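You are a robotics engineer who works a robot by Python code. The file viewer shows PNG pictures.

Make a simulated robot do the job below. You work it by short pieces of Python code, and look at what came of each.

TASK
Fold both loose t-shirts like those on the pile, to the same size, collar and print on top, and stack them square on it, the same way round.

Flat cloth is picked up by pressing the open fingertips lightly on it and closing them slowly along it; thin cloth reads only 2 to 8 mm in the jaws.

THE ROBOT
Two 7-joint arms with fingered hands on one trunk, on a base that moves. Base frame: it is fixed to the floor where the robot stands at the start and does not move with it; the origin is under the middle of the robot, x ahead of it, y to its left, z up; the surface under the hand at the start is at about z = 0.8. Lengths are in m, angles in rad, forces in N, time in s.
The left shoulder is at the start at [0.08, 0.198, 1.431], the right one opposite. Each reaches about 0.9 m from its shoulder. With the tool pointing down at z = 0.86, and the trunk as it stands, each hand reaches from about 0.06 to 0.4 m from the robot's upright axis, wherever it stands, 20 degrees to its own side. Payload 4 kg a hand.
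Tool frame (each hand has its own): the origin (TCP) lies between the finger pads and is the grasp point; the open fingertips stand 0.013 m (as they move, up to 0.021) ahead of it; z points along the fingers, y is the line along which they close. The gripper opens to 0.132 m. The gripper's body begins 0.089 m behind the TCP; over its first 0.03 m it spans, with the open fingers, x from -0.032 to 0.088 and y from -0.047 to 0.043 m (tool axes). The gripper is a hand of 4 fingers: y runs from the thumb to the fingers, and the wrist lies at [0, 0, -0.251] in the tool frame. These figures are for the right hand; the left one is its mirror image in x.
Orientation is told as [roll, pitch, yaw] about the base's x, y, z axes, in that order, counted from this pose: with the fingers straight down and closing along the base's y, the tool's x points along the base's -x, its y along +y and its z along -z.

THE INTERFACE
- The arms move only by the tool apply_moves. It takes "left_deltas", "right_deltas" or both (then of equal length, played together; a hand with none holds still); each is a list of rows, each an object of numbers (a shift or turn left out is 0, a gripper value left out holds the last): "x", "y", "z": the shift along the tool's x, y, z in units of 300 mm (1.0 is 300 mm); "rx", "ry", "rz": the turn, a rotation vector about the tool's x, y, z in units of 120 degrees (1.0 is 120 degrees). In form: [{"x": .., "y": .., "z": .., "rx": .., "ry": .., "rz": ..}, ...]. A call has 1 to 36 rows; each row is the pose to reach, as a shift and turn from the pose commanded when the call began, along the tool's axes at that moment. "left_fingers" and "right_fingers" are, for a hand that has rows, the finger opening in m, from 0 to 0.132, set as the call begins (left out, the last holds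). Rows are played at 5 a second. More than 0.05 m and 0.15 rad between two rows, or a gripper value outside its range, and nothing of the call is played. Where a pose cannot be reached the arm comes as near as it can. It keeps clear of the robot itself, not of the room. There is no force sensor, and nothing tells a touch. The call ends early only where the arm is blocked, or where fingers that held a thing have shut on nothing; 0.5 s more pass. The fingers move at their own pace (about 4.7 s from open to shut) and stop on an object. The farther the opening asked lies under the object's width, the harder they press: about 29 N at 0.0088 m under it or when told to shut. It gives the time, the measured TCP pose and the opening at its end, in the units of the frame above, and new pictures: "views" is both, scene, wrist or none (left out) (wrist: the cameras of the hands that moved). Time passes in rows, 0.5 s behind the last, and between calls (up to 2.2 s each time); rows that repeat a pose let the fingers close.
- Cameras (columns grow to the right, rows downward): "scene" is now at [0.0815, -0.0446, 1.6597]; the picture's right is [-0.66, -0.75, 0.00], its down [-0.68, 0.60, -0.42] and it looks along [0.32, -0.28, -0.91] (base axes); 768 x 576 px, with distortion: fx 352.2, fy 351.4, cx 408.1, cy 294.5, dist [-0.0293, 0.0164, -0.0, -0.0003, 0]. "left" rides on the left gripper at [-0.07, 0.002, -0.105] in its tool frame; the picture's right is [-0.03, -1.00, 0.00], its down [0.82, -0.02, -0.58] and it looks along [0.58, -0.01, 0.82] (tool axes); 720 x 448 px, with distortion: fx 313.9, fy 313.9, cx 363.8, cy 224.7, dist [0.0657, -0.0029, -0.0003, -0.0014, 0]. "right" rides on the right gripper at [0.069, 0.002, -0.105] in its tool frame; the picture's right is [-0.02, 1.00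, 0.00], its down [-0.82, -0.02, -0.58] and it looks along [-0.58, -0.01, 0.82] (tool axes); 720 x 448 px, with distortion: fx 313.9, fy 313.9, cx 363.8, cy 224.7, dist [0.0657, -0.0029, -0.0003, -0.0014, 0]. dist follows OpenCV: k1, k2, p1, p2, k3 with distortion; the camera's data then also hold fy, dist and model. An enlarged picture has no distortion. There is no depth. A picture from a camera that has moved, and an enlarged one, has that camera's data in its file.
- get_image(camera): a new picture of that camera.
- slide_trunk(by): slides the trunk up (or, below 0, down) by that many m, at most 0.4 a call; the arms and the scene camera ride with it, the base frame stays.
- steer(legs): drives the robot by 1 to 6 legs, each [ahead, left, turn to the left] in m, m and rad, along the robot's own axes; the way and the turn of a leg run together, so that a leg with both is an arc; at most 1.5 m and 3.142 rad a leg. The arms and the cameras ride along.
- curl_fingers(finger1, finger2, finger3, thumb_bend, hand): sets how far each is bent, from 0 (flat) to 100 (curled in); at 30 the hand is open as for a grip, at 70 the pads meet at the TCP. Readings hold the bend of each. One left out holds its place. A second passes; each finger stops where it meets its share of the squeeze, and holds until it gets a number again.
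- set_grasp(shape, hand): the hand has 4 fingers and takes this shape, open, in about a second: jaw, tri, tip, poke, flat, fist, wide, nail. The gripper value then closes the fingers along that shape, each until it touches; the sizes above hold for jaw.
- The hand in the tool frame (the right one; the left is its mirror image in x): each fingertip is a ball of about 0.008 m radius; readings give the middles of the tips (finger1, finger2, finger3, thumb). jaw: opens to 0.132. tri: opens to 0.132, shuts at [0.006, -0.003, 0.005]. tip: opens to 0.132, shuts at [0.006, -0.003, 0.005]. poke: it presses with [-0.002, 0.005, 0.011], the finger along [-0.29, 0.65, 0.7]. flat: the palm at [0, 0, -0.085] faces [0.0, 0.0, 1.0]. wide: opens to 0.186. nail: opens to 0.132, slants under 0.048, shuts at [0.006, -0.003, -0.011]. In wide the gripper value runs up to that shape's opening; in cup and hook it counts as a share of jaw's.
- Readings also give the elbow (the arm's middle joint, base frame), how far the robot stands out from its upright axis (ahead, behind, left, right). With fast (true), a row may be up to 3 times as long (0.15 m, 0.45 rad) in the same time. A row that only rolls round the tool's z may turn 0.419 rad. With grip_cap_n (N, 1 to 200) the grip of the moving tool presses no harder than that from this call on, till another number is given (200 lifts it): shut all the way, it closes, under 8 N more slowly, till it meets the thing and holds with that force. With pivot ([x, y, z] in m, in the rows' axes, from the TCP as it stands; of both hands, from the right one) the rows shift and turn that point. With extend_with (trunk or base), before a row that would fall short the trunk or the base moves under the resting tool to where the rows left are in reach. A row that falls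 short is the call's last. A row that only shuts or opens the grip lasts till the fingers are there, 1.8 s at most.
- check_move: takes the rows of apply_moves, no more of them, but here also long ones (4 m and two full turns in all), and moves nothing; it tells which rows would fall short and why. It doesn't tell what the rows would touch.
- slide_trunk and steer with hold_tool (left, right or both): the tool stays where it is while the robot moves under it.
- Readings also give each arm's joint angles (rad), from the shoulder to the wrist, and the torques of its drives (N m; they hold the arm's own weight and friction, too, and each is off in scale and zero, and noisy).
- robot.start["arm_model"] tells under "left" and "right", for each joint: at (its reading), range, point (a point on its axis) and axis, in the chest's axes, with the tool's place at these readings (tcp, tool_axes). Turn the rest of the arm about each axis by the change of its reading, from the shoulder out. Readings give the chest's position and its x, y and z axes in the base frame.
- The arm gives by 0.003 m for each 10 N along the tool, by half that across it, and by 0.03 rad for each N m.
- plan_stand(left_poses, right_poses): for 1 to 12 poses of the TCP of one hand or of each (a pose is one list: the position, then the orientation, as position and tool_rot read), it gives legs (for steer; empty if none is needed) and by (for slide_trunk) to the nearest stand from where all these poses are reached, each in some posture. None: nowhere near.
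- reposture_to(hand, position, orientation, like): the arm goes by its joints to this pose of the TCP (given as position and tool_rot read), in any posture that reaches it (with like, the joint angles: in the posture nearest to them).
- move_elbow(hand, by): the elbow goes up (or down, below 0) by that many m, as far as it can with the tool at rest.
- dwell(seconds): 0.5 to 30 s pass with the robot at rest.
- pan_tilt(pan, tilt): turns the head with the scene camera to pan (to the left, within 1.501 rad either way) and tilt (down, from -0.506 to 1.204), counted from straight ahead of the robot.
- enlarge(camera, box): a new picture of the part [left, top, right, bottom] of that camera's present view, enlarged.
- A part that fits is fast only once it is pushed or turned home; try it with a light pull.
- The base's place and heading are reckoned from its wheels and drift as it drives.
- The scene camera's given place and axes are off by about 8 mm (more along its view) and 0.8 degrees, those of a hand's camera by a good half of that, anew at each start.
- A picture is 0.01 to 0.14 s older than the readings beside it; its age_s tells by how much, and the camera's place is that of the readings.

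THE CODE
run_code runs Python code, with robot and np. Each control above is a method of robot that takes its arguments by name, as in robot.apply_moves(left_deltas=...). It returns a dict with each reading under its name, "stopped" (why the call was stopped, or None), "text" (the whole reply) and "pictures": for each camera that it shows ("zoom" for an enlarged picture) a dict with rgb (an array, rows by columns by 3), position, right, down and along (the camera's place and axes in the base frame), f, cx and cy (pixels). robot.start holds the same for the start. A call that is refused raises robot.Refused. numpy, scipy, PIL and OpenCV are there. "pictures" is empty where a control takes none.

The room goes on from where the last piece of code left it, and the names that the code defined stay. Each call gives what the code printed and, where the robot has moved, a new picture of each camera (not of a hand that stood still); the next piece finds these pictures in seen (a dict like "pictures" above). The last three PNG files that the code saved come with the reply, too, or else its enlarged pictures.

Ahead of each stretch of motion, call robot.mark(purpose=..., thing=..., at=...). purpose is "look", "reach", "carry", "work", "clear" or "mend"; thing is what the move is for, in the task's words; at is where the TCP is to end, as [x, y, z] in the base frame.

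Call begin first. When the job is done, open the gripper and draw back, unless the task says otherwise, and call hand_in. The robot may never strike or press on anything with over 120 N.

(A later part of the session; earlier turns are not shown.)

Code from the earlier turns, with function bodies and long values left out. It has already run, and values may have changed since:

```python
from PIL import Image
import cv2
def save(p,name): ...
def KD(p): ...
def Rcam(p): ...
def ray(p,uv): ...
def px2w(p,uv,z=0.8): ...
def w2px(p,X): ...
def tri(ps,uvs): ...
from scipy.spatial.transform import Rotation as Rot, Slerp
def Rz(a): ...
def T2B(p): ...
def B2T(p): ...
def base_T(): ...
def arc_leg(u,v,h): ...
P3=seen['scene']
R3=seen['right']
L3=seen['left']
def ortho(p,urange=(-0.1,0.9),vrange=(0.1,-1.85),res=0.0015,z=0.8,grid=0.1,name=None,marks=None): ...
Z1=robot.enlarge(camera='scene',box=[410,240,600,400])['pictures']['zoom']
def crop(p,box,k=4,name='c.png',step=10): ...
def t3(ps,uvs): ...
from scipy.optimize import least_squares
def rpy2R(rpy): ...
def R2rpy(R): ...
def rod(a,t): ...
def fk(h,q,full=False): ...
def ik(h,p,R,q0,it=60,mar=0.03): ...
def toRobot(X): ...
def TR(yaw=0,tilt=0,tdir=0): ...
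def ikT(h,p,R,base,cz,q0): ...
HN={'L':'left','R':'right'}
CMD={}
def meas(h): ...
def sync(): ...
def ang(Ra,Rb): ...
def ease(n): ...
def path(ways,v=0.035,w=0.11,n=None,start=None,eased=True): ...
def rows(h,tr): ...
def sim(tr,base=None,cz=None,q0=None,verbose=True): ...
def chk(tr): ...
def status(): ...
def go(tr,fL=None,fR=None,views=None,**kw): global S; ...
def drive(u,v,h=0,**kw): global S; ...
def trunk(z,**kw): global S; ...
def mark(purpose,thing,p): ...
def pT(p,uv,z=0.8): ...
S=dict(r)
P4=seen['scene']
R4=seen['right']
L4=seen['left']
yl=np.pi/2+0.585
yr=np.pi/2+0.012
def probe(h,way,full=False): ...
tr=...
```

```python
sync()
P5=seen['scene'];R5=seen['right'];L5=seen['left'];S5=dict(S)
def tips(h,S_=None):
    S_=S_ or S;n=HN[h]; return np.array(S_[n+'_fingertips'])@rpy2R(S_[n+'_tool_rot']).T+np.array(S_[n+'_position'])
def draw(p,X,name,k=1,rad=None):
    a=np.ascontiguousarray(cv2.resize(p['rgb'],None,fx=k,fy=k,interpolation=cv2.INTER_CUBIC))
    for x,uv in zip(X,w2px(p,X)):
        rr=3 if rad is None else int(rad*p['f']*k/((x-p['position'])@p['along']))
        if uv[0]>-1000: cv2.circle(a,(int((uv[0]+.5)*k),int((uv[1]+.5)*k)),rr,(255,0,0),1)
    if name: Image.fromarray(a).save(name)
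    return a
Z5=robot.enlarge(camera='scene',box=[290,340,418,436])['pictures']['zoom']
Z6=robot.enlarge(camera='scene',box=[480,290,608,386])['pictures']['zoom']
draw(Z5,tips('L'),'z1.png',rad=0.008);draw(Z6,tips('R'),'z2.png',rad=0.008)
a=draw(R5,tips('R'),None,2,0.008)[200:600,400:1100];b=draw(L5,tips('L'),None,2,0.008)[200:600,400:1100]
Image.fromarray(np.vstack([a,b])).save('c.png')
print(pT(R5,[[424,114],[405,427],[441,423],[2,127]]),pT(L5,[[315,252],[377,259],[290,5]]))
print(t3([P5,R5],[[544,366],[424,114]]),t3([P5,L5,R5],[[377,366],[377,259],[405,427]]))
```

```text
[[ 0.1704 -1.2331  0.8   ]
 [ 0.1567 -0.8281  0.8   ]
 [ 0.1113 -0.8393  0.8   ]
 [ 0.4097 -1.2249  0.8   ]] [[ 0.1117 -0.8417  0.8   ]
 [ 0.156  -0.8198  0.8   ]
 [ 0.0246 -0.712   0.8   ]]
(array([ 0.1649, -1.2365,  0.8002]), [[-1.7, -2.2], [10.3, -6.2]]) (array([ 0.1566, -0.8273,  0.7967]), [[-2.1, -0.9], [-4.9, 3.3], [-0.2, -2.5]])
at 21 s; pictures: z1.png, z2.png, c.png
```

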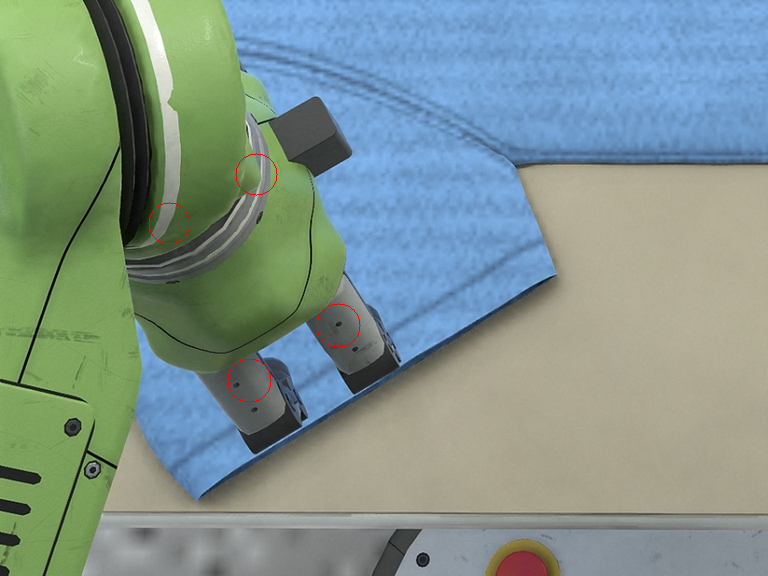

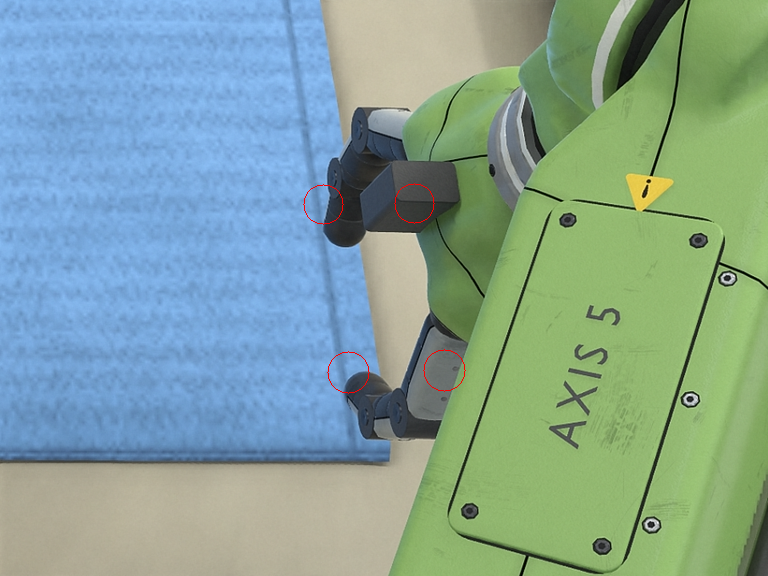

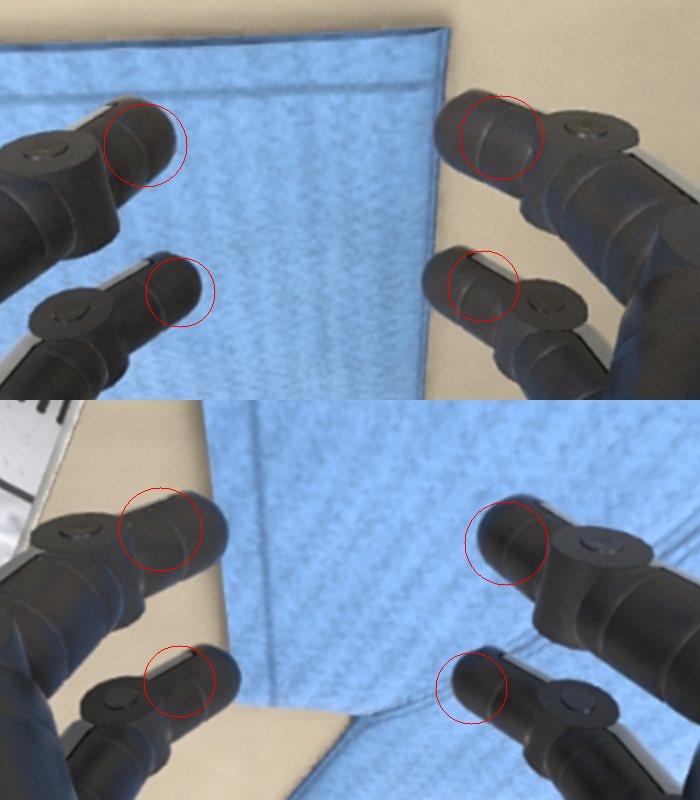

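```python
def corr(p,c):
    q=dict(p);R=Rcam(p);q['position']=np.array(p['position'])+R@c[:3];R2=R@Rot.from_rotvec(c[3:]).as_matrix()
    q['right'],q['down'],q['along']=R2.T;return q
Z7=robot.enlarge(camera='scene',box=[256,160,416,280])['pictures']['zoom']
Z8=robot.enlarge(camera='scene',box=[470,150,710,330])['pictures']['zoom']
save(Z7,'z1.png');save(Z8,'z2.png')
def c2(x,y): return [(x+400)/2-.5,(y+200)/2-.5]
tR=tips('R',S5);tL=tips('L',S5)
print(w2px(Z6,tR),w2px(R5,tR),w2px(L5,tL))
```

```text
[[443.6227 369.6396]
 [347.8721 372.3426]
 [323.2241 203.9149]
 [414.4277 202.6889]] [[450.2508 168.1784]
 [441.2437 242.8799]
 [289.7316 245.6981]
 [272.3748 172.1527]] [[279.547  164.0012]
 [289.4583 240.3517]
 [435.0247 243.9955]
 [452.8256 171.355 ]]
at 21 s; pictures: z1.png, z2.png
```

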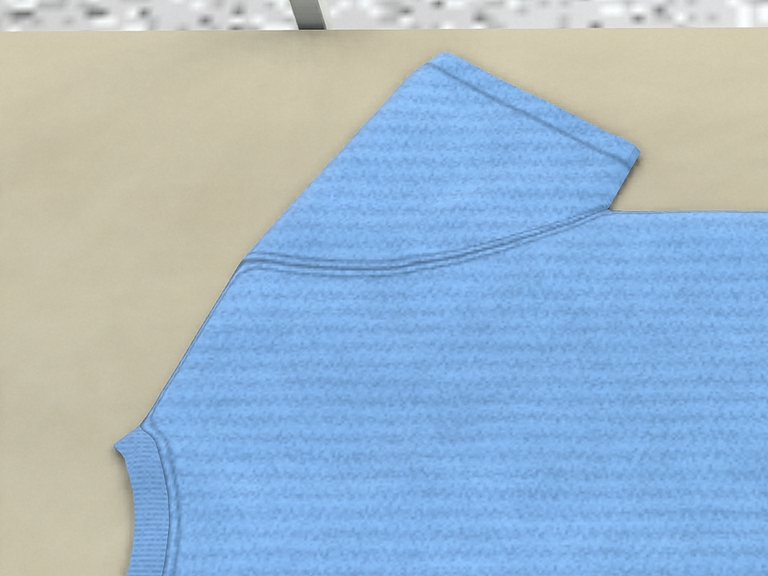

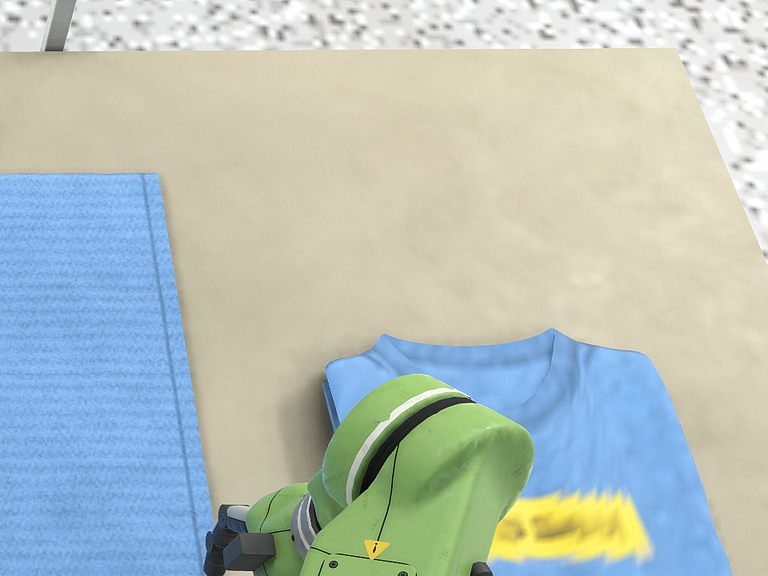

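```python
# observations: (camera, picture, stand, point name, pixel, sigma px)
OB=[('s',Z6,5,'hemN',[390,462],2),('r',R5,5,'hemN',[424.5,113.5],1.5),
    ('s',Z5,5,'cuffLo',[556,276],2),('l',L5,5,'cuffLo',[315,252],1.5),('r',R5,5,'cuffLo',[441,423],1.5),
    ('s',Z5,5,'pit',[519,166],2),('l',L5,5,'pit',[377,258],1.5),('r',R5,5,'pit',[405,427],1.5),
    ('s',P4,4,'hemN',[515,372],1),('r',R4,4,'hemN',[514,1],2),('l',L4,4,'hemN',[508,244],1.5),
    ('s',Z8,5,'hemF',[159,173],2),('r',R4,4,'hemF',[450,338],1.2),
    ('s',Z7,5,'fLo',[640,151],2),('r',R4,4,'fLo',[671,353],1.2),('s',P4,4,'fLo',[364,196],1),
    ('s',Z8,5,'cL',[383,334],2),('s',Z8,5,'cR',[552,328],2),('r',R4,4,'cL',[353,271],1.5),('r',R4,4,'cR',[248,278],1.5),
    ('s',Z1,3,'cL',[174,100],2),('s',Z1,3,'cR',[336,68],2),('r',R3,3,'cL',[459,327],1.5),('r',R3,3,'cR',[369,331],1.5),
    ('s',Z1,3,'hemN',[51,491],2),('r',R3,3,'hemN',[643,137],1.5),('l',L3,3,'hemN',[363,142],1.5),
    ('s',P3,3,'tFR',[521,183],1),('r',R3,3,'tFR',[274,417],1.5),('s',Z8,5,'tFR',[677,48],2),('s',P4,4,'tFR',[657,167],1),
    ('s',P3,3,'fLo',[262,241],1)]
TO=[('s',Z6,tR[1],[367,394],3),('s',Z6,tR[2],[345,226],3),
    ('r',R5,tR[3],c2(134,138),2),('r',R5,tR[0],c2(477,131),2),('r',R5,tR[2],c2(166,286),2),('r',R5,tR[1],c2(457,281),2),
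    ('l',L5,tL[0],c2(186,133),2),('l',L5,tL[3],c2(518,136),2),('l',L5,tL[1],c2(205,279),2),('l',L5,tL[2],c2(487,282),2)]
names=sorted({o[3] for o in OB}); X0=[]
for n in names:
    os_=[o for o in OB if o[3]==n]; X0.append(tri([o[1] for o in os_],[o[4] for o in os_]))
def resid(x):
    C=dict(s=x[:6],r=x[6:12],l=x[12:18]);D={5:np.zeros(3),4:x[18:21],3:x[21:24]};zt=x[24];X=x[25:].reshape(-1,3);out=[]
    for c,p,st_,n,uv,sg in OB:
        P=X[names.index(n)];c0=np.array([-0.1,-0.5,0]);P=Rz(D[st_][2])@(P-c0)+c0+np.r_[D[st_][:2],0]
        out+=list((w2px(corr(p,C[c]),P)[0]-uv)/sg)
    for c,p,P,uv,sg in TO: out+=list((w2px(corr(p,C[c]),P)[0]-uv)/sg)
    out+=list(x[:3]/0.006)+list(x[3:6]/0.01)+list(x[6:9]/0.004)+list(x[9:12]/0.006)+list(x[12:15]/0.004)+list(x[15:18]/0.006)+list(x[18:24]/0.004)
    for n in ('hemN','cuffLo','pit','hemF','fLo'): out.append((X[names.index(n),2]-zt-0.003)/0.002)
    out.append((X[names.index('tFR'),2]-zt)/0.002)
    return np.array(out)
x0=np.r_[np.zeros(24),0.8,np.ravel(X0)]
sol=least_squares(resid,x0,x_scale=0.01,loss='soft_l1'); x=sol.x
print(x[:24].reshape(4,6),x[24],np.sqrt(np.mean(resid(x)**2)),np.abs(resid(x)).max())
for n,P in zip(names,x[25:].reshape(-1,3)): print(n,B2T(P))
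CC=dict(scene=x[:6],right=x[6:12],left=x[12:18])
def cam(n): return corr(seen[n],CC[n])
def zoom(n,box): return corr(robot.enlarge(camera=n,box=box)['pictures']['zoom'],CC[n])
zc=x[24]+0.003
print('far',pT(corr(Z7,CC['scene']),[[443,52],[640,151],[609,210],[243,261],[114,447]],zc))
print('near',pT(corr(Z5,CC['scene']),[[200,499],[556,276],[519,166]],zc),pT(corr(Z5,CC['scene']),[[110,514],[760,513]],x[24]))
print('collar',pT(corr(P5,CC['scene']),[[279,252],[270,303]],zc))
```

```text
[[ 0.0045 -0.0036 -0.0021  0.0008 -0.0166 -0.0141]
 [ 0.0038  0.0016 -0.0044  0.001   0.0011 -0.0026]
 [-0.0023  0.0006 -0.0035 -0.0028 -0.0133  0.009 ]
 [ 0.0001 -0.0028  0.0041 -0.0014 -0.001  -0.0033]] 0.7998109886888687 0.6856418838870032 3.5950400682975214
cL [ 0.4742 -1.388   0.8253]
cR [ 0.4864 -1.5356  0.8234]
cuffLo [ 0.1067 -0.8427  0.8044]
fLo [ 0.6953 -0.825   0.8023]
hemF [ 0.6592 -1.2188  0.8036]
hemN [ 0.1657 -1.2345  0.8024]
pit [ 0.1512 -0.8239  0.8016]
tFR [ 0.8326 -1.7534  0.7998]
far [[ 0.7745 -0.6891  0.8028]
 [ 0.6951 -0.8249  0.8028]
 [ 0.6475 -0.808   0.8028]
 [ 0.6017 -0.5818  0.8028]
 [ 0.4656 -0.5259  0.8028]]
near [[ 0.0185 -0.7108  0.8028]
 [ 0.1072 -0.8424  0.8028]
 [ 0.1507 -0.8243  0.8028]] [[ 0.0121 -0.6761  0.7998]
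 [ 0.0212 -0.9263  0.7998]]
collar [[ 0.4691 -0.525   0.8028]
 [ 0.3127 -0.5302  0.8028]]
at 21 s; pictures: none, as the robot has not moved
```

```python
P5c=corr(P5,CC['scene']);Z5c=corr(Z5,CC['scene']);Z7c=corr(Z7,CC['scene']);Z8c=corr(Z8,CC['scene']);Z6c=corr(Z6,CC['scene'])
e=px2w(Z5c,[[110,514],[760,513]],0.8); fl=px2w(P5c,[[131,167]],0.8)[0]; fr=px2w(Z8c,[[677,48]],0.8)[0]
d=fl-fr; TH=np.arctan2(d[1],d[0])-np.pi/2; print(TH,np.linalg.norm(d))
TA=np.zeros(3); TA=T2B([B2T(e)[:,0].mean(),B2T(fl)[1],0]); print(TA)
sync(); status()
print('far corners',B2T(fl),B2T(fr),B2T(e))
print('far',pT(Z7c,[[443,52],[640,151],[609,210],[243,261],[114,447]],zc))
print('near',pT(Z5c,[[200,499],[556,276],[519,166]],zc))
print('collar',pT(P5c,[[279,252],[270,303]],zc),'hem',pT(Z6c,[[390,462]],zc),pT(Z8c,[[159,173]],zc))
ortho(P5c,name='o.png');
```

```text
-0.3935651836778291 1.7785231550244762
[0.4426 0.3952 0.    ]
t 20.6 base [-0.148 -0.91  -0.021] chest 1.4237 stopped None
L [ 0.0759 -0.7464  0.8854] err [0. 0. 0.] 0.000 w 0.0502 tipz [0.0051, 0.0048, 0.0046, 0.0046] q [-0.236, -0.819, 0.375, 2.115, 2.443, 2.059, 0.108]
R [ 0.1766 -1.2232  0.8844] err [0. 0. 0.] 0.000 w 0.0502 tipz [0.0044, 0.005, 0.0048, 0.0047] q [0.429, -0.724, 0.995, 1.384, 2.461, 2.042, -1.11]
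far corners [0.786 0.    0.8  ] [ 0.786  -1.7785  0.8   ] [[-0.0006 -0.675   0.8   ]
 [ 0.0006 -0.9253  0.8   ]]
far [[ 0.761  -0.7119  0.8028]
 [ 0.6774 -0.8452  0.8028]
 [ 0.6304 -0.8267  0.8028]
 [ 0.5917 -0.5992  0.8028]
 [ 0.4574 -0.539   0.8028]]
near [[ 0.0047 -0.7098  0.8028]
 [ 0.0892 -0.8441  0.8028]
 [ 0.1334 -0.8275  0.8028]]
collar [[ 0.461  -0.5382  0.8028]
 [ 0.3045 -0.5385  0.8028]] hem [[ 0.1346 -1.2378  0.8028]] [[ 0.6299 -1.2391  0.8028]]
at 21 s; pictures: o.png
```

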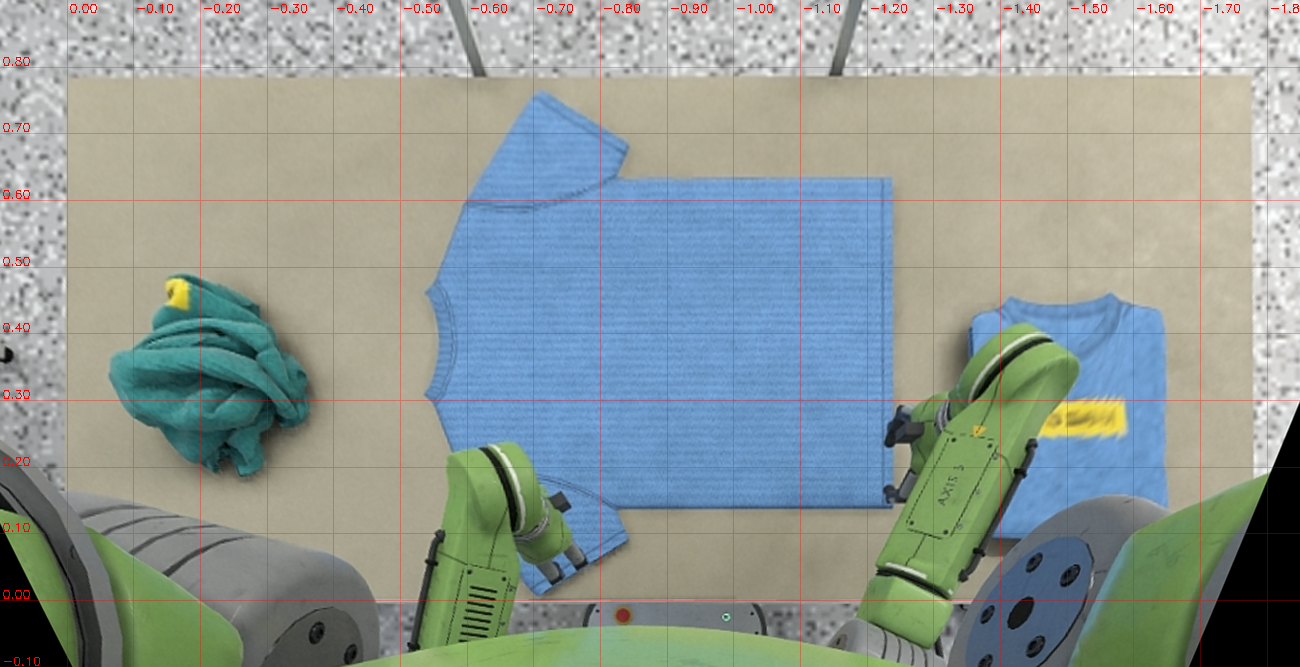

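```python
Z1c=corr(Z1,CC['scene']);R3c=corr(R3,CC['right']);L3c=corr(L3,CC['left']);R4c=corr(R4,CC['right'])
print('near-left top',t3([Z1c,R3c,L3c],[[230,500],[557,111],[481,193]]))
print('near-right top',t3([Z1c,R3c],[[591,429],[291,127]]))
print('far-right top',t3([Z1c,R3c],[[424,78],[331,326]]))
print('collar L',t3([Z1c,R3c],[[174,100],[459,327]]))
print('collar R',t3([Z1c,R3c],[[336,68],[369,331]]))
print('print',t3([Z1c,R3c],[[232,255],[474,262]]))
a=ortho(R3c,urange=(0.0,0.5),vrange=(-1.25,-1.75),res=0.001,z=0.83,grid=0.05)
b=ortho(Z1c,urange=(0.0,0.5),vrange=(-1.25,-1.75),res=0.001,z=0.83,grid=0.05)
c=ortho(R4c,urange=(0.0,0.5),vrange=(-1.25,-1.75),res=0.001,z=0.83,grid=0.05)
d=ortho(P5c,urange=(0.0,0.5),vrange=(-1.25,-1.75),res=0.001,z=0.83,grid=0.05)
Image.fromarray(np.vstack([np.hstack([a,b]),np.hstack([c,d])])).save('o.png')
```

```text
near-left top (array([ 0.0921, -1.3574,  0.8314]), [[0.5, 0.7], [0.0, 0.6], [-0.1, -0.1]])
near-right top (array([ 0.0945, -1.6224,  0.8301]), [[-0.6, -2.2], [-0.1, -1.5]])
far-right top (array([ 0.4045, -1.6108,  0.8429]), [[-0.7, 0.8], [-0.4, 0.4]])
collar L (array([ 0.4331, -1.4056,  0.8288]), [[-0.6, 1.3], [-0.4, 0.6]])
collar R (array([ 0.4429, -1.5516,  0.8247]), [[0.1, -0.1], [0.0, -0.1]])
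print (array([ 0.2745, -1.4095,  0.8442]), [[0.7, -2.5], [0.6, -1.4]])
at 21 s; pictures: o.png
```

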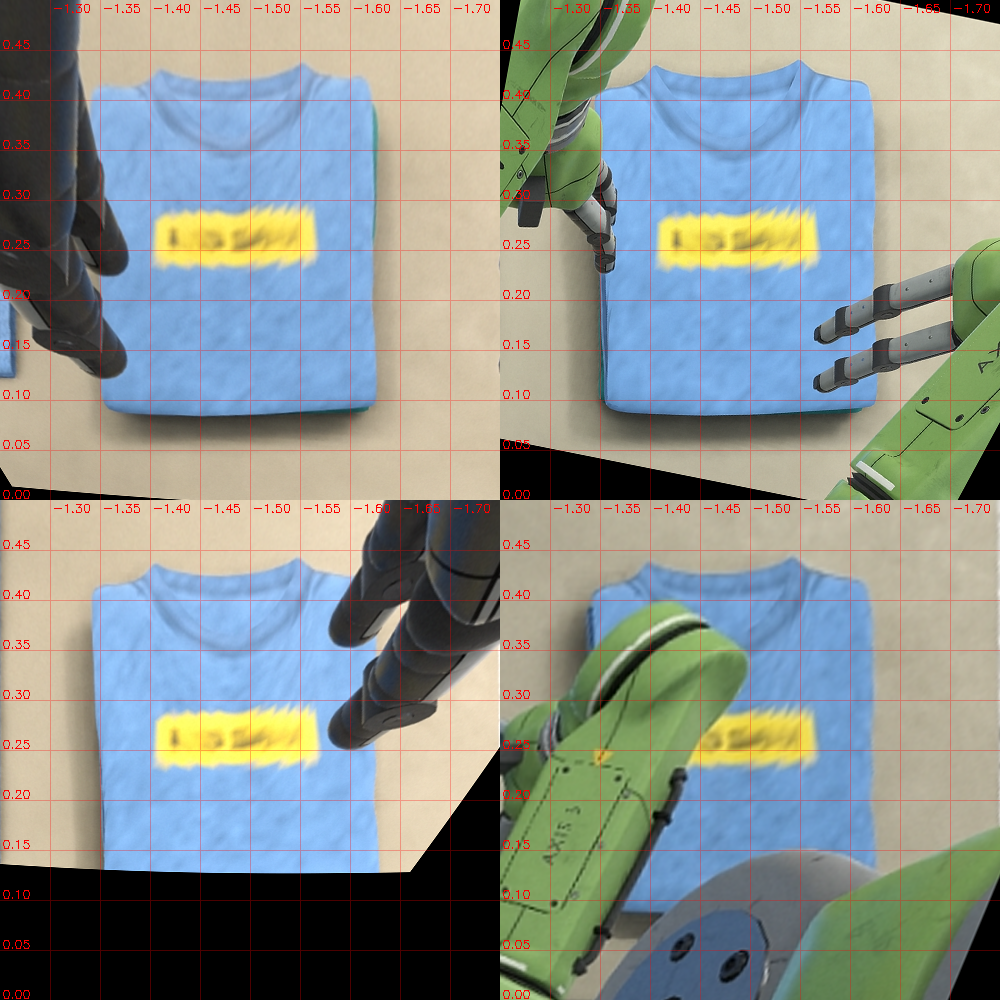

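```python
yl=np.pi/2+0.5617; yr=np.pi/2
nL=np.array([0.8464,0.5326,0]); nR=np.array([1.,0,0])
gL=np.array([0.0313,-0.7521,0.813])+0.023*nL; gR=np.array([0.1346,-1.2378+0.03,0.813])+0.023*nR
tr=path({'L':[(gL+[0,0,0.02],TR(yl)),(gL,TR(yl))],'R':[(gR+[0,0,0.02],TR(yr)),(gR,TR(yr))]},n=7)
chk(tr)
mark('reach','blue t-shirt, near cuff and hem corner',gL)
tq0=(S['left_joint torques'],S['right_joint torques'])
r=go(tr,fL=0.036,fR=0.036); status()
print(tq0,S['left_joint torques'],S['right_joint torques']);print(S['left_fingertips'],S['right_fingertips'])
```

```text
every row is in reach
left fingertips at the last pose, as now bent (base frame): [[0.171, -0.295, 0.808], [0.178, -0.331, 0.808], [0.241, -0.32, 0.808], [0.235, -0.284, 0.808]]
right fingertips at the last pose, as now bent (base frame): [[0.088, -0.784, 0.807], [0.101, -0.751, 0.807], [0.162, -0.776, 0.808], [0.149, -0.81, 0.808]]
t 22.5 base [-0.148 -0.91  -0.021] chest 1.4241 stopped None
L [ 0.0522 -0.7398  0.8152] err [1.4 0.  2.2] 0.008 w 0.036 tipz [0.0059, 0.0051, 0.0046, 0.0052] q [-0.223, -0.78, 0.216, 1.998, 2.616, 1.719, 0.281]
R [ 0.1584 -1.2082  0.8148] err [ 0.8 -0.4  1.8] 0.010 w 0.0364 tipz [0.0053, 0.0047, 0.0045, 0.0051] q [0.401, -0.682, 0.805, 1.353, 2.595, 1.766, -0.962]
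([0.47, -1.89, 4.97, 9.55, -0.09, -0.08, -0.01], [0.2, 3.75, 7.59, 6.75, -0.01, -0.06, 0.14]) [0.74, -3.98, 1.69, 5.95, 0.18, 0.19, 0.05] [1.06, -0.13, 4.32, 4.19, -0.23, -0.24, 0.16]
[[-0.0178, 0.025, 0.0059], [0.0179, 0.0246, 0.0051], [0.0175, -0.0247, 0.0046], [-0.0173, -0.0254, 0.0052]] [[0.0183, 0.0261, 0.0053], [-0.0175, 0.0266, 0.0047], [-0.0179, -0.0253, 0.0045], [0.018, -0.0242, 0.0051]]
at 23 s; pictures: scene, right, left
```

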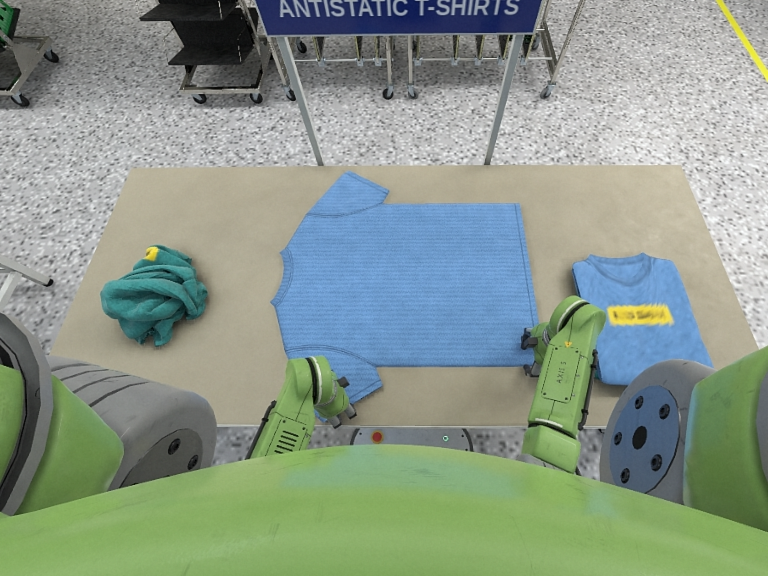

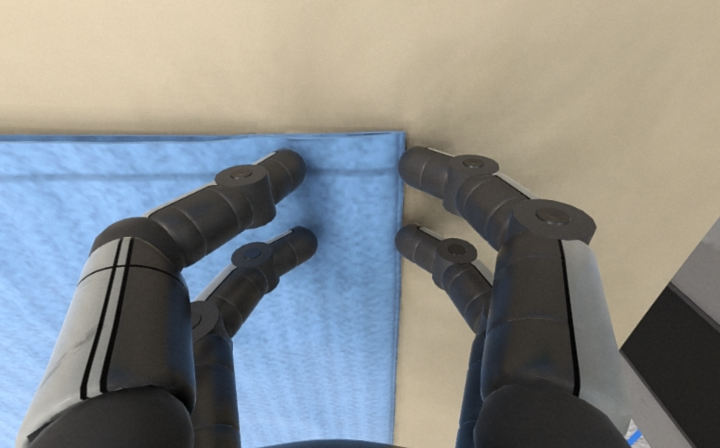

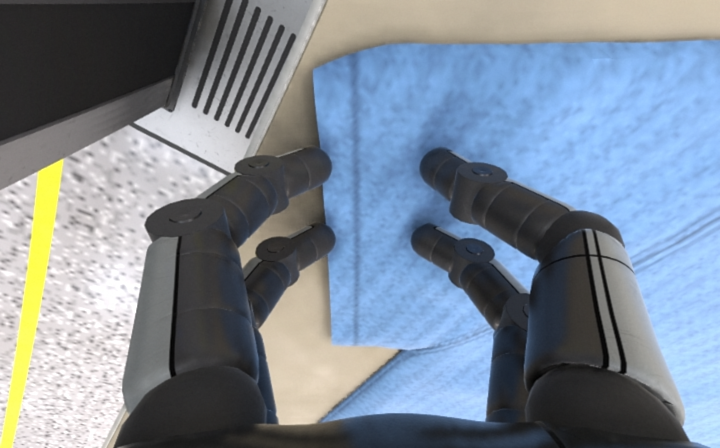

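```python
def lin(h,p1,n,R=None,hold=0):
    p0,Rr=CMD[h];R=Rr if R is None else R
    Rs=Slerp([0,1],Rot.from_matrix([Rr,R]))(np.linspace(0,1,n+1)[1:]).as_matrix()
    t=[(p0+(np.array(p1)-p0)*(i+1)/n,Rs[i]) for i in range(n)]
    return t+[t[-1]]*hold
mark('work','blue t-shirt, pinch the near cuff and hem corner',gL+0.015*nL)
r=go({'L':lin('L',gL+0.015*nL,6,hold=1),'R':lin('R',gR+0.015*nR,6,hold=1)},fL=0.0,fR=0.0); status()
print(S['left_fingertips'],S['right_fingertips'],S['left_bend'],S['right_bend'])
```

```text
t 24.5 base [-0.148 -0.91  -0.021] chest 1.4239 stopped None
L [ 0.0646 -0.7316  0.8169] err [1.1 0.3 3.9] 0.009 w 0.0 tipz [0.0073, 0.0074, 0.0075, 0.006] q [-0.136, -0.757, 0.232, 1.983, 2.606, 1.747, 0.182]
R [ 0.1738 -1.2087  0.8163] err [ 1.2 -0.9  3.3] 0.011 w 0.0 tipz [0.0076, 0.0068, 0.0056, 0.0061] q [0.379, -0.635, 0.803, 1.319, 2.587, 1.78, -0.946]
[[-0.0184, 0.0068, 0.0073], [0.0174, 0.0069, 0.0074], [0.0187, -0.0103, 0.0075], [-0.0175, -0.0109, 0.006]] [[0.0177, 0.0098, 0.0076], [-0.0185, 0.0092, 0.0068], [-0.0183, -0.0098, 0.0056], [0.0184, -0.0085, 0.0061]] [70.0, 70.0, 68.0, 69.0] [68.0, 68.0, 69.0, 70.0]
at 25 s; pictures: scene, right, left
```

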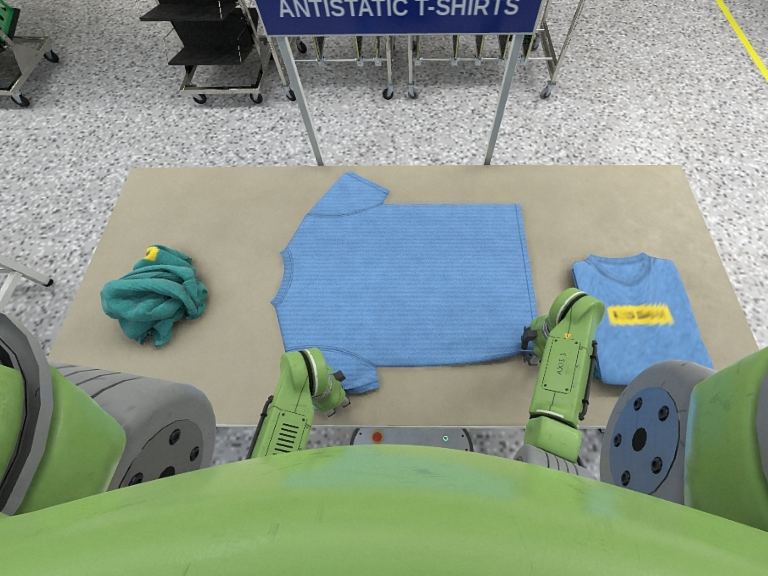

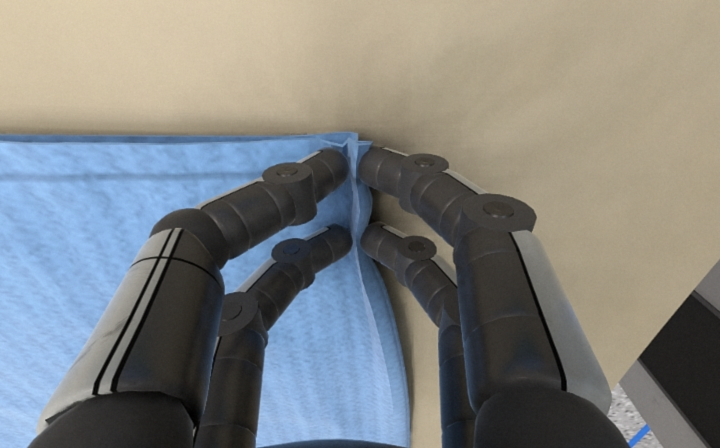

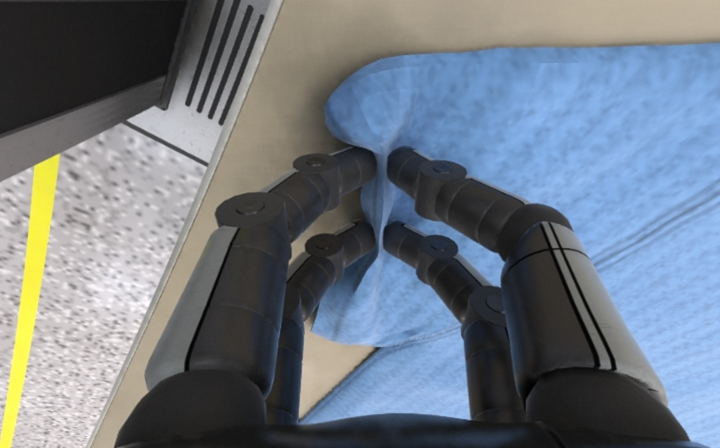

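```python
def foldarc(p0,p1,R0_,R1_,H,n,ex=1.7,a0=0,a1=1):
    """arc from p0 to p1 with height H over the chord"""
    p0=np.array(p0,float);p1=np.array(p1,float)
    th=np.linspace(0,np.pi,400); c=np.cos(th);s=np.sin(th)
    rr=(np.abs(c)**ex+np.abs(s)**ex)**(-1/ex)
    t=np.linspace(0,1,n+1)[1:]; t=a0+(a1-a0)*(0.6*t+0.4*(3*t*t-2*t**3))
    x=np.interp(t*np.pi,th,(1-rr*c)/2); z=np.interp(t*np.pi,th,rr*s)
    Rs=Slerp([0,1],Rot.from_matrix([R0_,R1_]))(np.clip(x,0,1)).as_matrix()
    return [(p0+(p1-p0)*x[i]+[0,0,H*z[i]],Rs[i]) for i in range(n)]
A={'L':(CMD['L'][0].copy(),np.array([0.414,-0.7316,0.825]),TR(yl),TR(np.pi-yl),0.148),
   'R':(CMD['R'][0].copy(),np.array([0.306,-1.209,0.824]),TR(yr),TR(yr),0.053)}
tr={h:foldarc(*A[h],10,a1=0.5) for h in 'LR'}
chk(tr)
mark('work','blue t-shirt, fold the near side in',A['L'][1])
r=go(tr); status()
```

```text
every row is in reach
left fingertips at the last pose, as now bent (base frame): [[0.383, -0.352, 0.961], [0.371, -0.386, 0.961], [0.385, -0.392, 0.962], [0.398, -0.358, 0.962]]
right fingertips at the last pose, as now bent (base frame): [[0.185, -0.825, 0.865], [0.2, -0.792, 0.865], [0.213, -0.798, 0.867], [0.199, -0.831, 0.867]]
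t 28.2 base [-0.148 -0.91  -0.021] chest 1.4237 stopped None
L [ 0.2392 -0.7313  0.9672] err [0.5 0.5 0.2] 0.009 w 0.0 tipz [0.0058, 0.0061, 0.0053, 0.0047] q [-0.049, -0.525, 0.874, 1.625, 2.094, 2.581, -0.976]
R [ 0.2397 -1.2081  0.8714] err [ 0.4  0.3 -0.1] 0.005 w 0.0 tipz [0.0056, 0.0061, 0.0032, 0.0039] q [0.3, -0.503, 0.911, 1.237, 2.47, 2.014, -0.983]
at 28 s; pictures: scene, right, left
```

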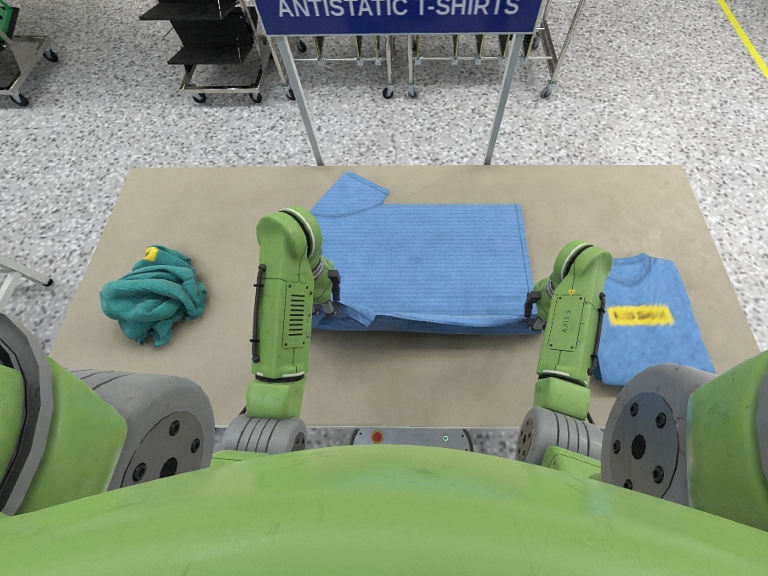

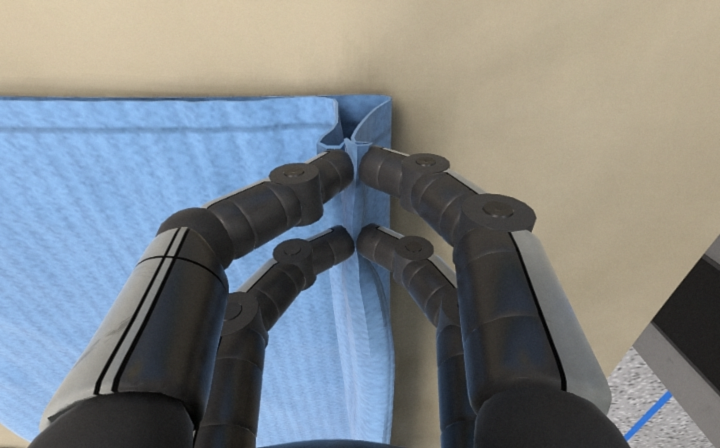

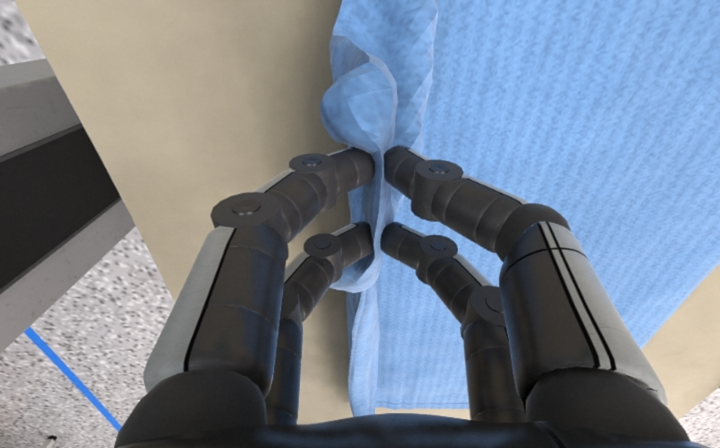

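```python
status()
tr={h:foldarc(*A[h],10,a0=0.5) for h in 'LR'}
chk(tr)
mark('work','blue t-shirt, fold the near side in',A['L'][1])
r=go(tr,views='scene'); status()
ortho(corr(r['pictures']['scene'],CC['scene']),urange=(0,0.8),vrange=(-0.45,-1.35),res=0.001,z=0.805,grid=0.05,name='o.png');
```

```text
t 28.2 base [-0.148 -0.91  -0.021] chest 1.4237 stopped None
L [ 0.2392 -0.7313  0.9672] err [0.5 0.5 0.2] 0.009 w 0.0 tipz [0.0058, 0.0061, 0.0053, 0.0047] q [-0.049, -0.525, 0.874, 1.625, 2.094, 2.581, -0.976]
R [ 0.2397 -1.2081  0.8714] err [ 0.4  0.3 -0.1] 0.005 w 0.0 tipz [0.0056, 0.0061, 0.0032, 0.0039] q [0.3, -0.503, 0.911, 1.237, 2.47, 2.014, -0.983]
every row is in reach
left fingertips at the last pose, as now bent (base frame): [[0.556, -0.422, 0.819], [0.527, -0.445, 0.819], [0.536, -0.457, 0.82], [0.566, -0.435, 0.82]]
right fingertips at the last pose, as now bent (base frame): [[0.246, -0.852, 0.818], [0.262, -0.819, 0.818], [0.276, -0.825, 0.82], [0.26, -0.857, 0.82]]
t 31.2 base [-0.148 -0.91  -0.021] chest 1.4237 stopped None
L [ 0.4144 -0.7305  0.8251] err [0.4 1.1 0.1] 0.006 w 0.0 tipz [0.0058, 0.0061, 0.0053, 0.0047] q [-0.023, 0.325, 0.281, 0.857, 2.599, 1.758, -1.059]
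R [ 0.3065 -1.2091  0.8242] err [ 0.5 -0.1  0.2] 0.003 w 0.0 tipz [0.0056, 0.0061, 0.0032, 0.0039] q [0.25, -0.171, 0.698, 0.983, 2.567, 1.822, -0.834]
at 31 s; pictures: scene, right, left, o.png
```

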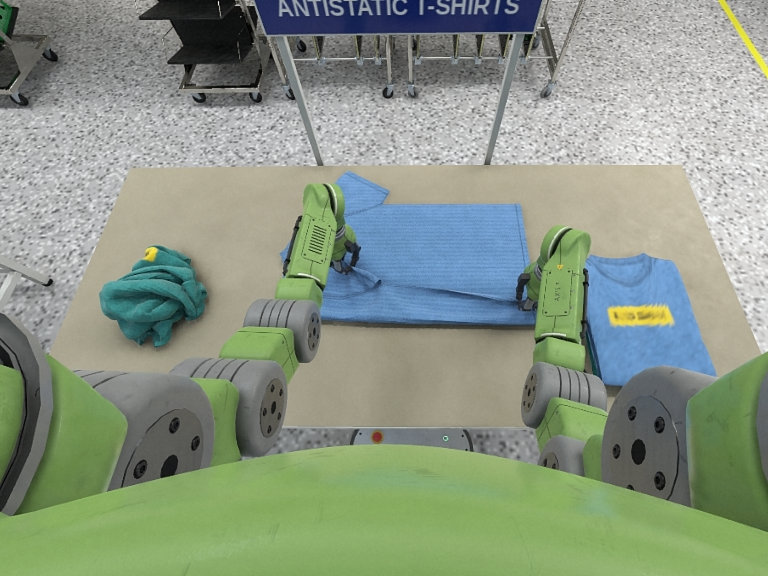

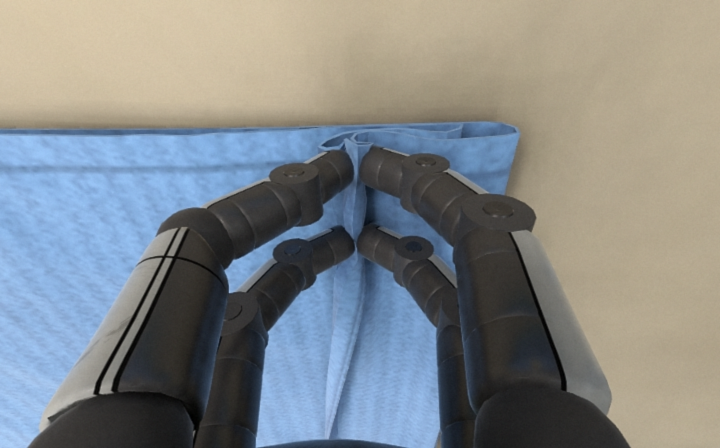

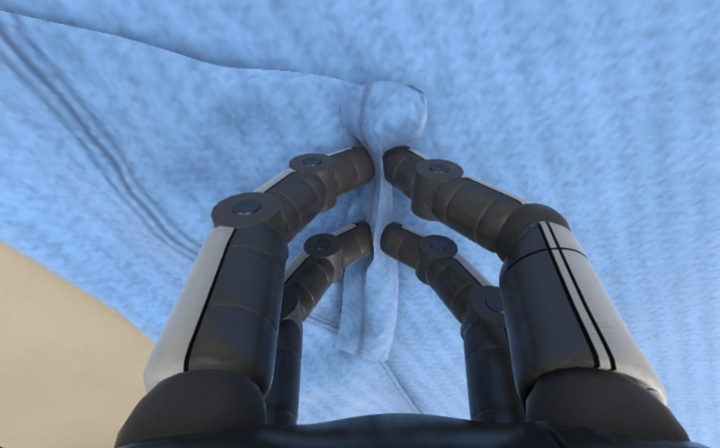

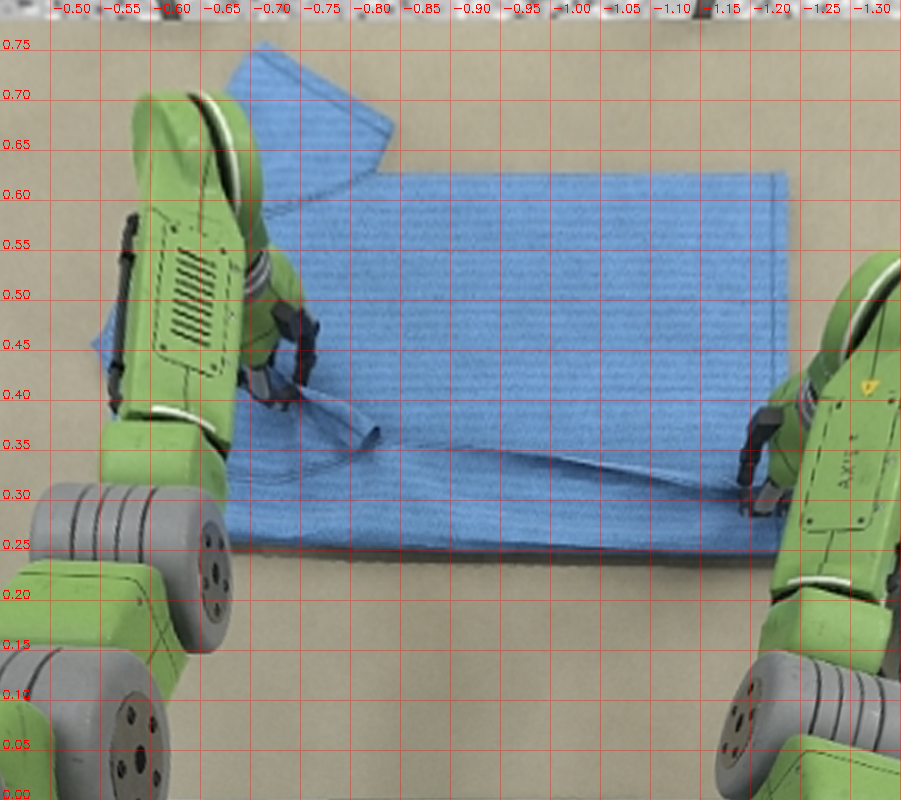

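```python
mark('clear','blue t-shirt',[0.47,-0.742,0.93])
nL2=np.array([0.8464,-0.5326,0])
tr={'L':lin('L',CMD['L'][0]+0.016*nL2+[0,0,0.002],6),'R':lin('R',CMD['R'][0]+[0.016,0,0.002],6)}
t2=path({'L':[(tr['L'][-1][0]+0.025*nL2+[0,0,0.025],TR(1.01)),([0.47,-0.745,0.95],TR(1.01))],'R':[(tr['R'][-1][0]+[0.025,0,0.025],TR(yr)),([0.39,-1.209,0.95],TR(yr))]},start={h:tr[h][-1] for h in 'LR'},v=0.025)
tr={h:tr[h]+t2[h] for h in 'LR'}
chk(tr)
r=go(tr,fL=0.036,fR=0.036); status()
# column
x_,y_,h_=S5['robot x, y, heading']; o5=(np.array(L5['position'])-[x_,y_,0])@Rz(h_); d5=ray(L5,[[0,148],[178,68]])@Rz(h_); k=d5[:,1]/-d5[:,0]; print(o5,k)
for kk in k:
    xs=np.linalg.solve([[0.2395,1],[kk,1]],[-0.0832+0.2395*0.519,o5[1]+kk*o5[0]]); print(xs)
```

```text
every row is in reach
left fingertips at the last pose, as now bent (base frame): [[0.602, -0.456, 0.944], [0.574, -0.478, 0.944], [0.583, -0.491, 0.945], [0.612, -0.468, 0.945]]
right fingertips at the last pose, as now bent (base frame): [[0.324, -0.883, 0.944], [0.339, -0.851, 0.944], [0.353, -0.857, 0.946], [0.338, -0.889, 0.946]]
t 34.1 base [-0.148 -0.91  -0.021] chest 1.4236 stopped None
L [ 0.4702 -0.7443  0.9493] err [ 0.2  0.7 -0.7] 0.004 w 0.036 tipz [0.0049, 0.005, 0.0049, 0.0043] q [-0.045, 0.44, 0.463, 0.806, 2.419, 2.11, -1.218]
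R [ 0.3898 -1.2091  0.9505] err [-0.2 -0.1  0.5] 0.005 w 0.0374 tipz [0.0047, 0.0049, 0.005, 0.0048] q [0.202, 0.044, 0.871, 0.843, 2.374, 2.183, -0.983]
[0.1821 0.2247 0.9896] [-1.3936 -1.2863]
[0.043  0.0308]
[0.0332 0.0332]
at 34 s; pictures: scene, right, left
```

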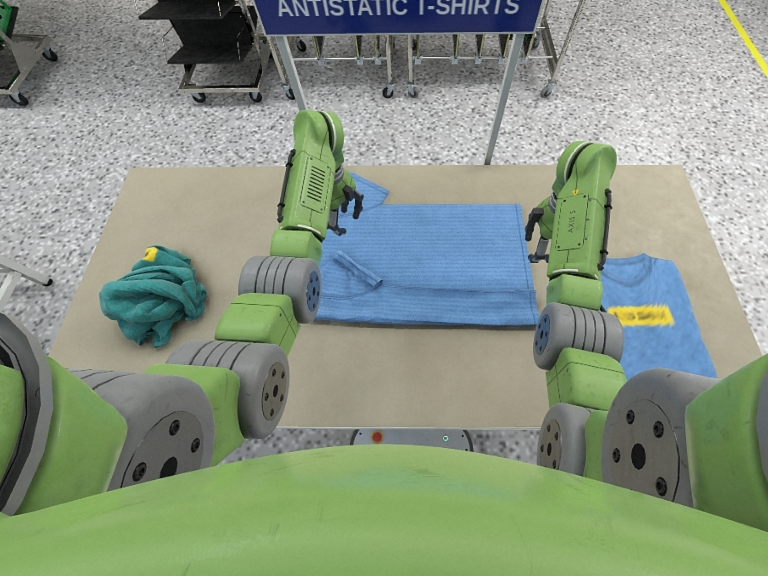

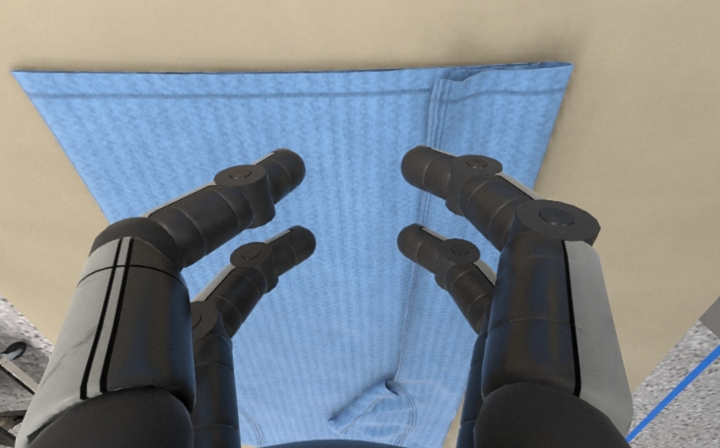

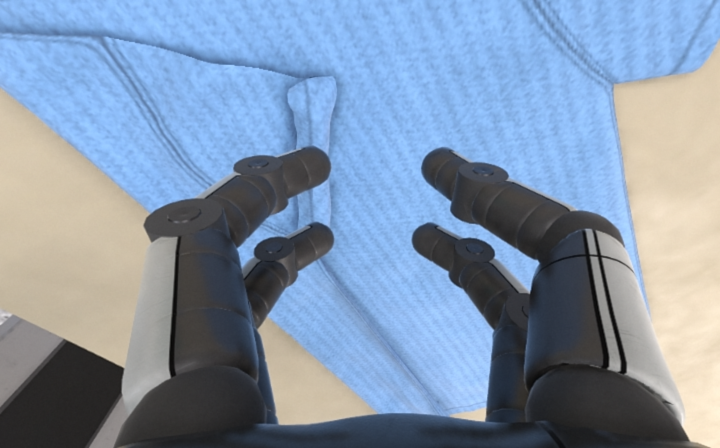

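```python
def bear(p,S_,uv):
    x_,y_,h_=S_['robot x, y, heading']; o=(np.array(p['position'])-[x_,y_,0])@Rz(h_); d=ray(p,uv)@Rz(h_); return o,d[:,1]/-d[:,0]
S3={'robot x, y, heading':[-0.2486,-0.5673,-0.409]}
print('L3 l,sl,sr,r',bear(L3c,S3,[[288,250],[250,400],[309,250],[273,410],[356,250],[353,410],[381,250],[391,400]]))
L5c=corr(L5,CC['left']);R5c=corr(R5,CC['right'])
print('L5',bear(L5c,S5,[[0,148],[178,68],[0,168],[180,97]]))
print('R5',bear(R5c,S5,[[646,150],[719,189],[630,187],[719,236],[616,234],[719,320],[660,362],[719,425]]))
L6=cam('left');print('L6',bear(L6,S,[[0,410],[63,342],[75,446],[124,390],[0,372],[37,328]]))
z=zoom('scene',[310,220,430,310]); save(z,'z1.png'); Zr=z
a=ortho(cam('left'),urange=(0.2,0.55),vrange=(-0.55,-0.95),res=0.0005,z=0.81,grid=0.05,name='o.png')
crop(R5,(560,120,720,448),3,'c.png')
```

```text
L3 l,sl,sr,r (array([ 0.5204, -0.0808,  1.1067]), array([ 0.3638,  0.3328,  0.2622,  0.2571,  0.0324,  0.0216, -0.0907, -0.0931]))
L5 (array([0.1793, 0.2246, 0.9928]), array([-1.3519, -1.2515, -1.4665, -1.5805]))
R5 (array([ 0.3264, -0.3778,  0.9927]), array([0.4845, 0.4898, 0.6232, 0.5992, 0.8093, 0.7987, 1.0678, 1.0549]))
L6 (array([0.6481, 0.2414, 1.0565]), array([-0.2453, -0.2445, -0.4121, -0.4361, -0.1951, -0.1828]))
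at 34 s; pictures: z1.png, o.png, c.png
```

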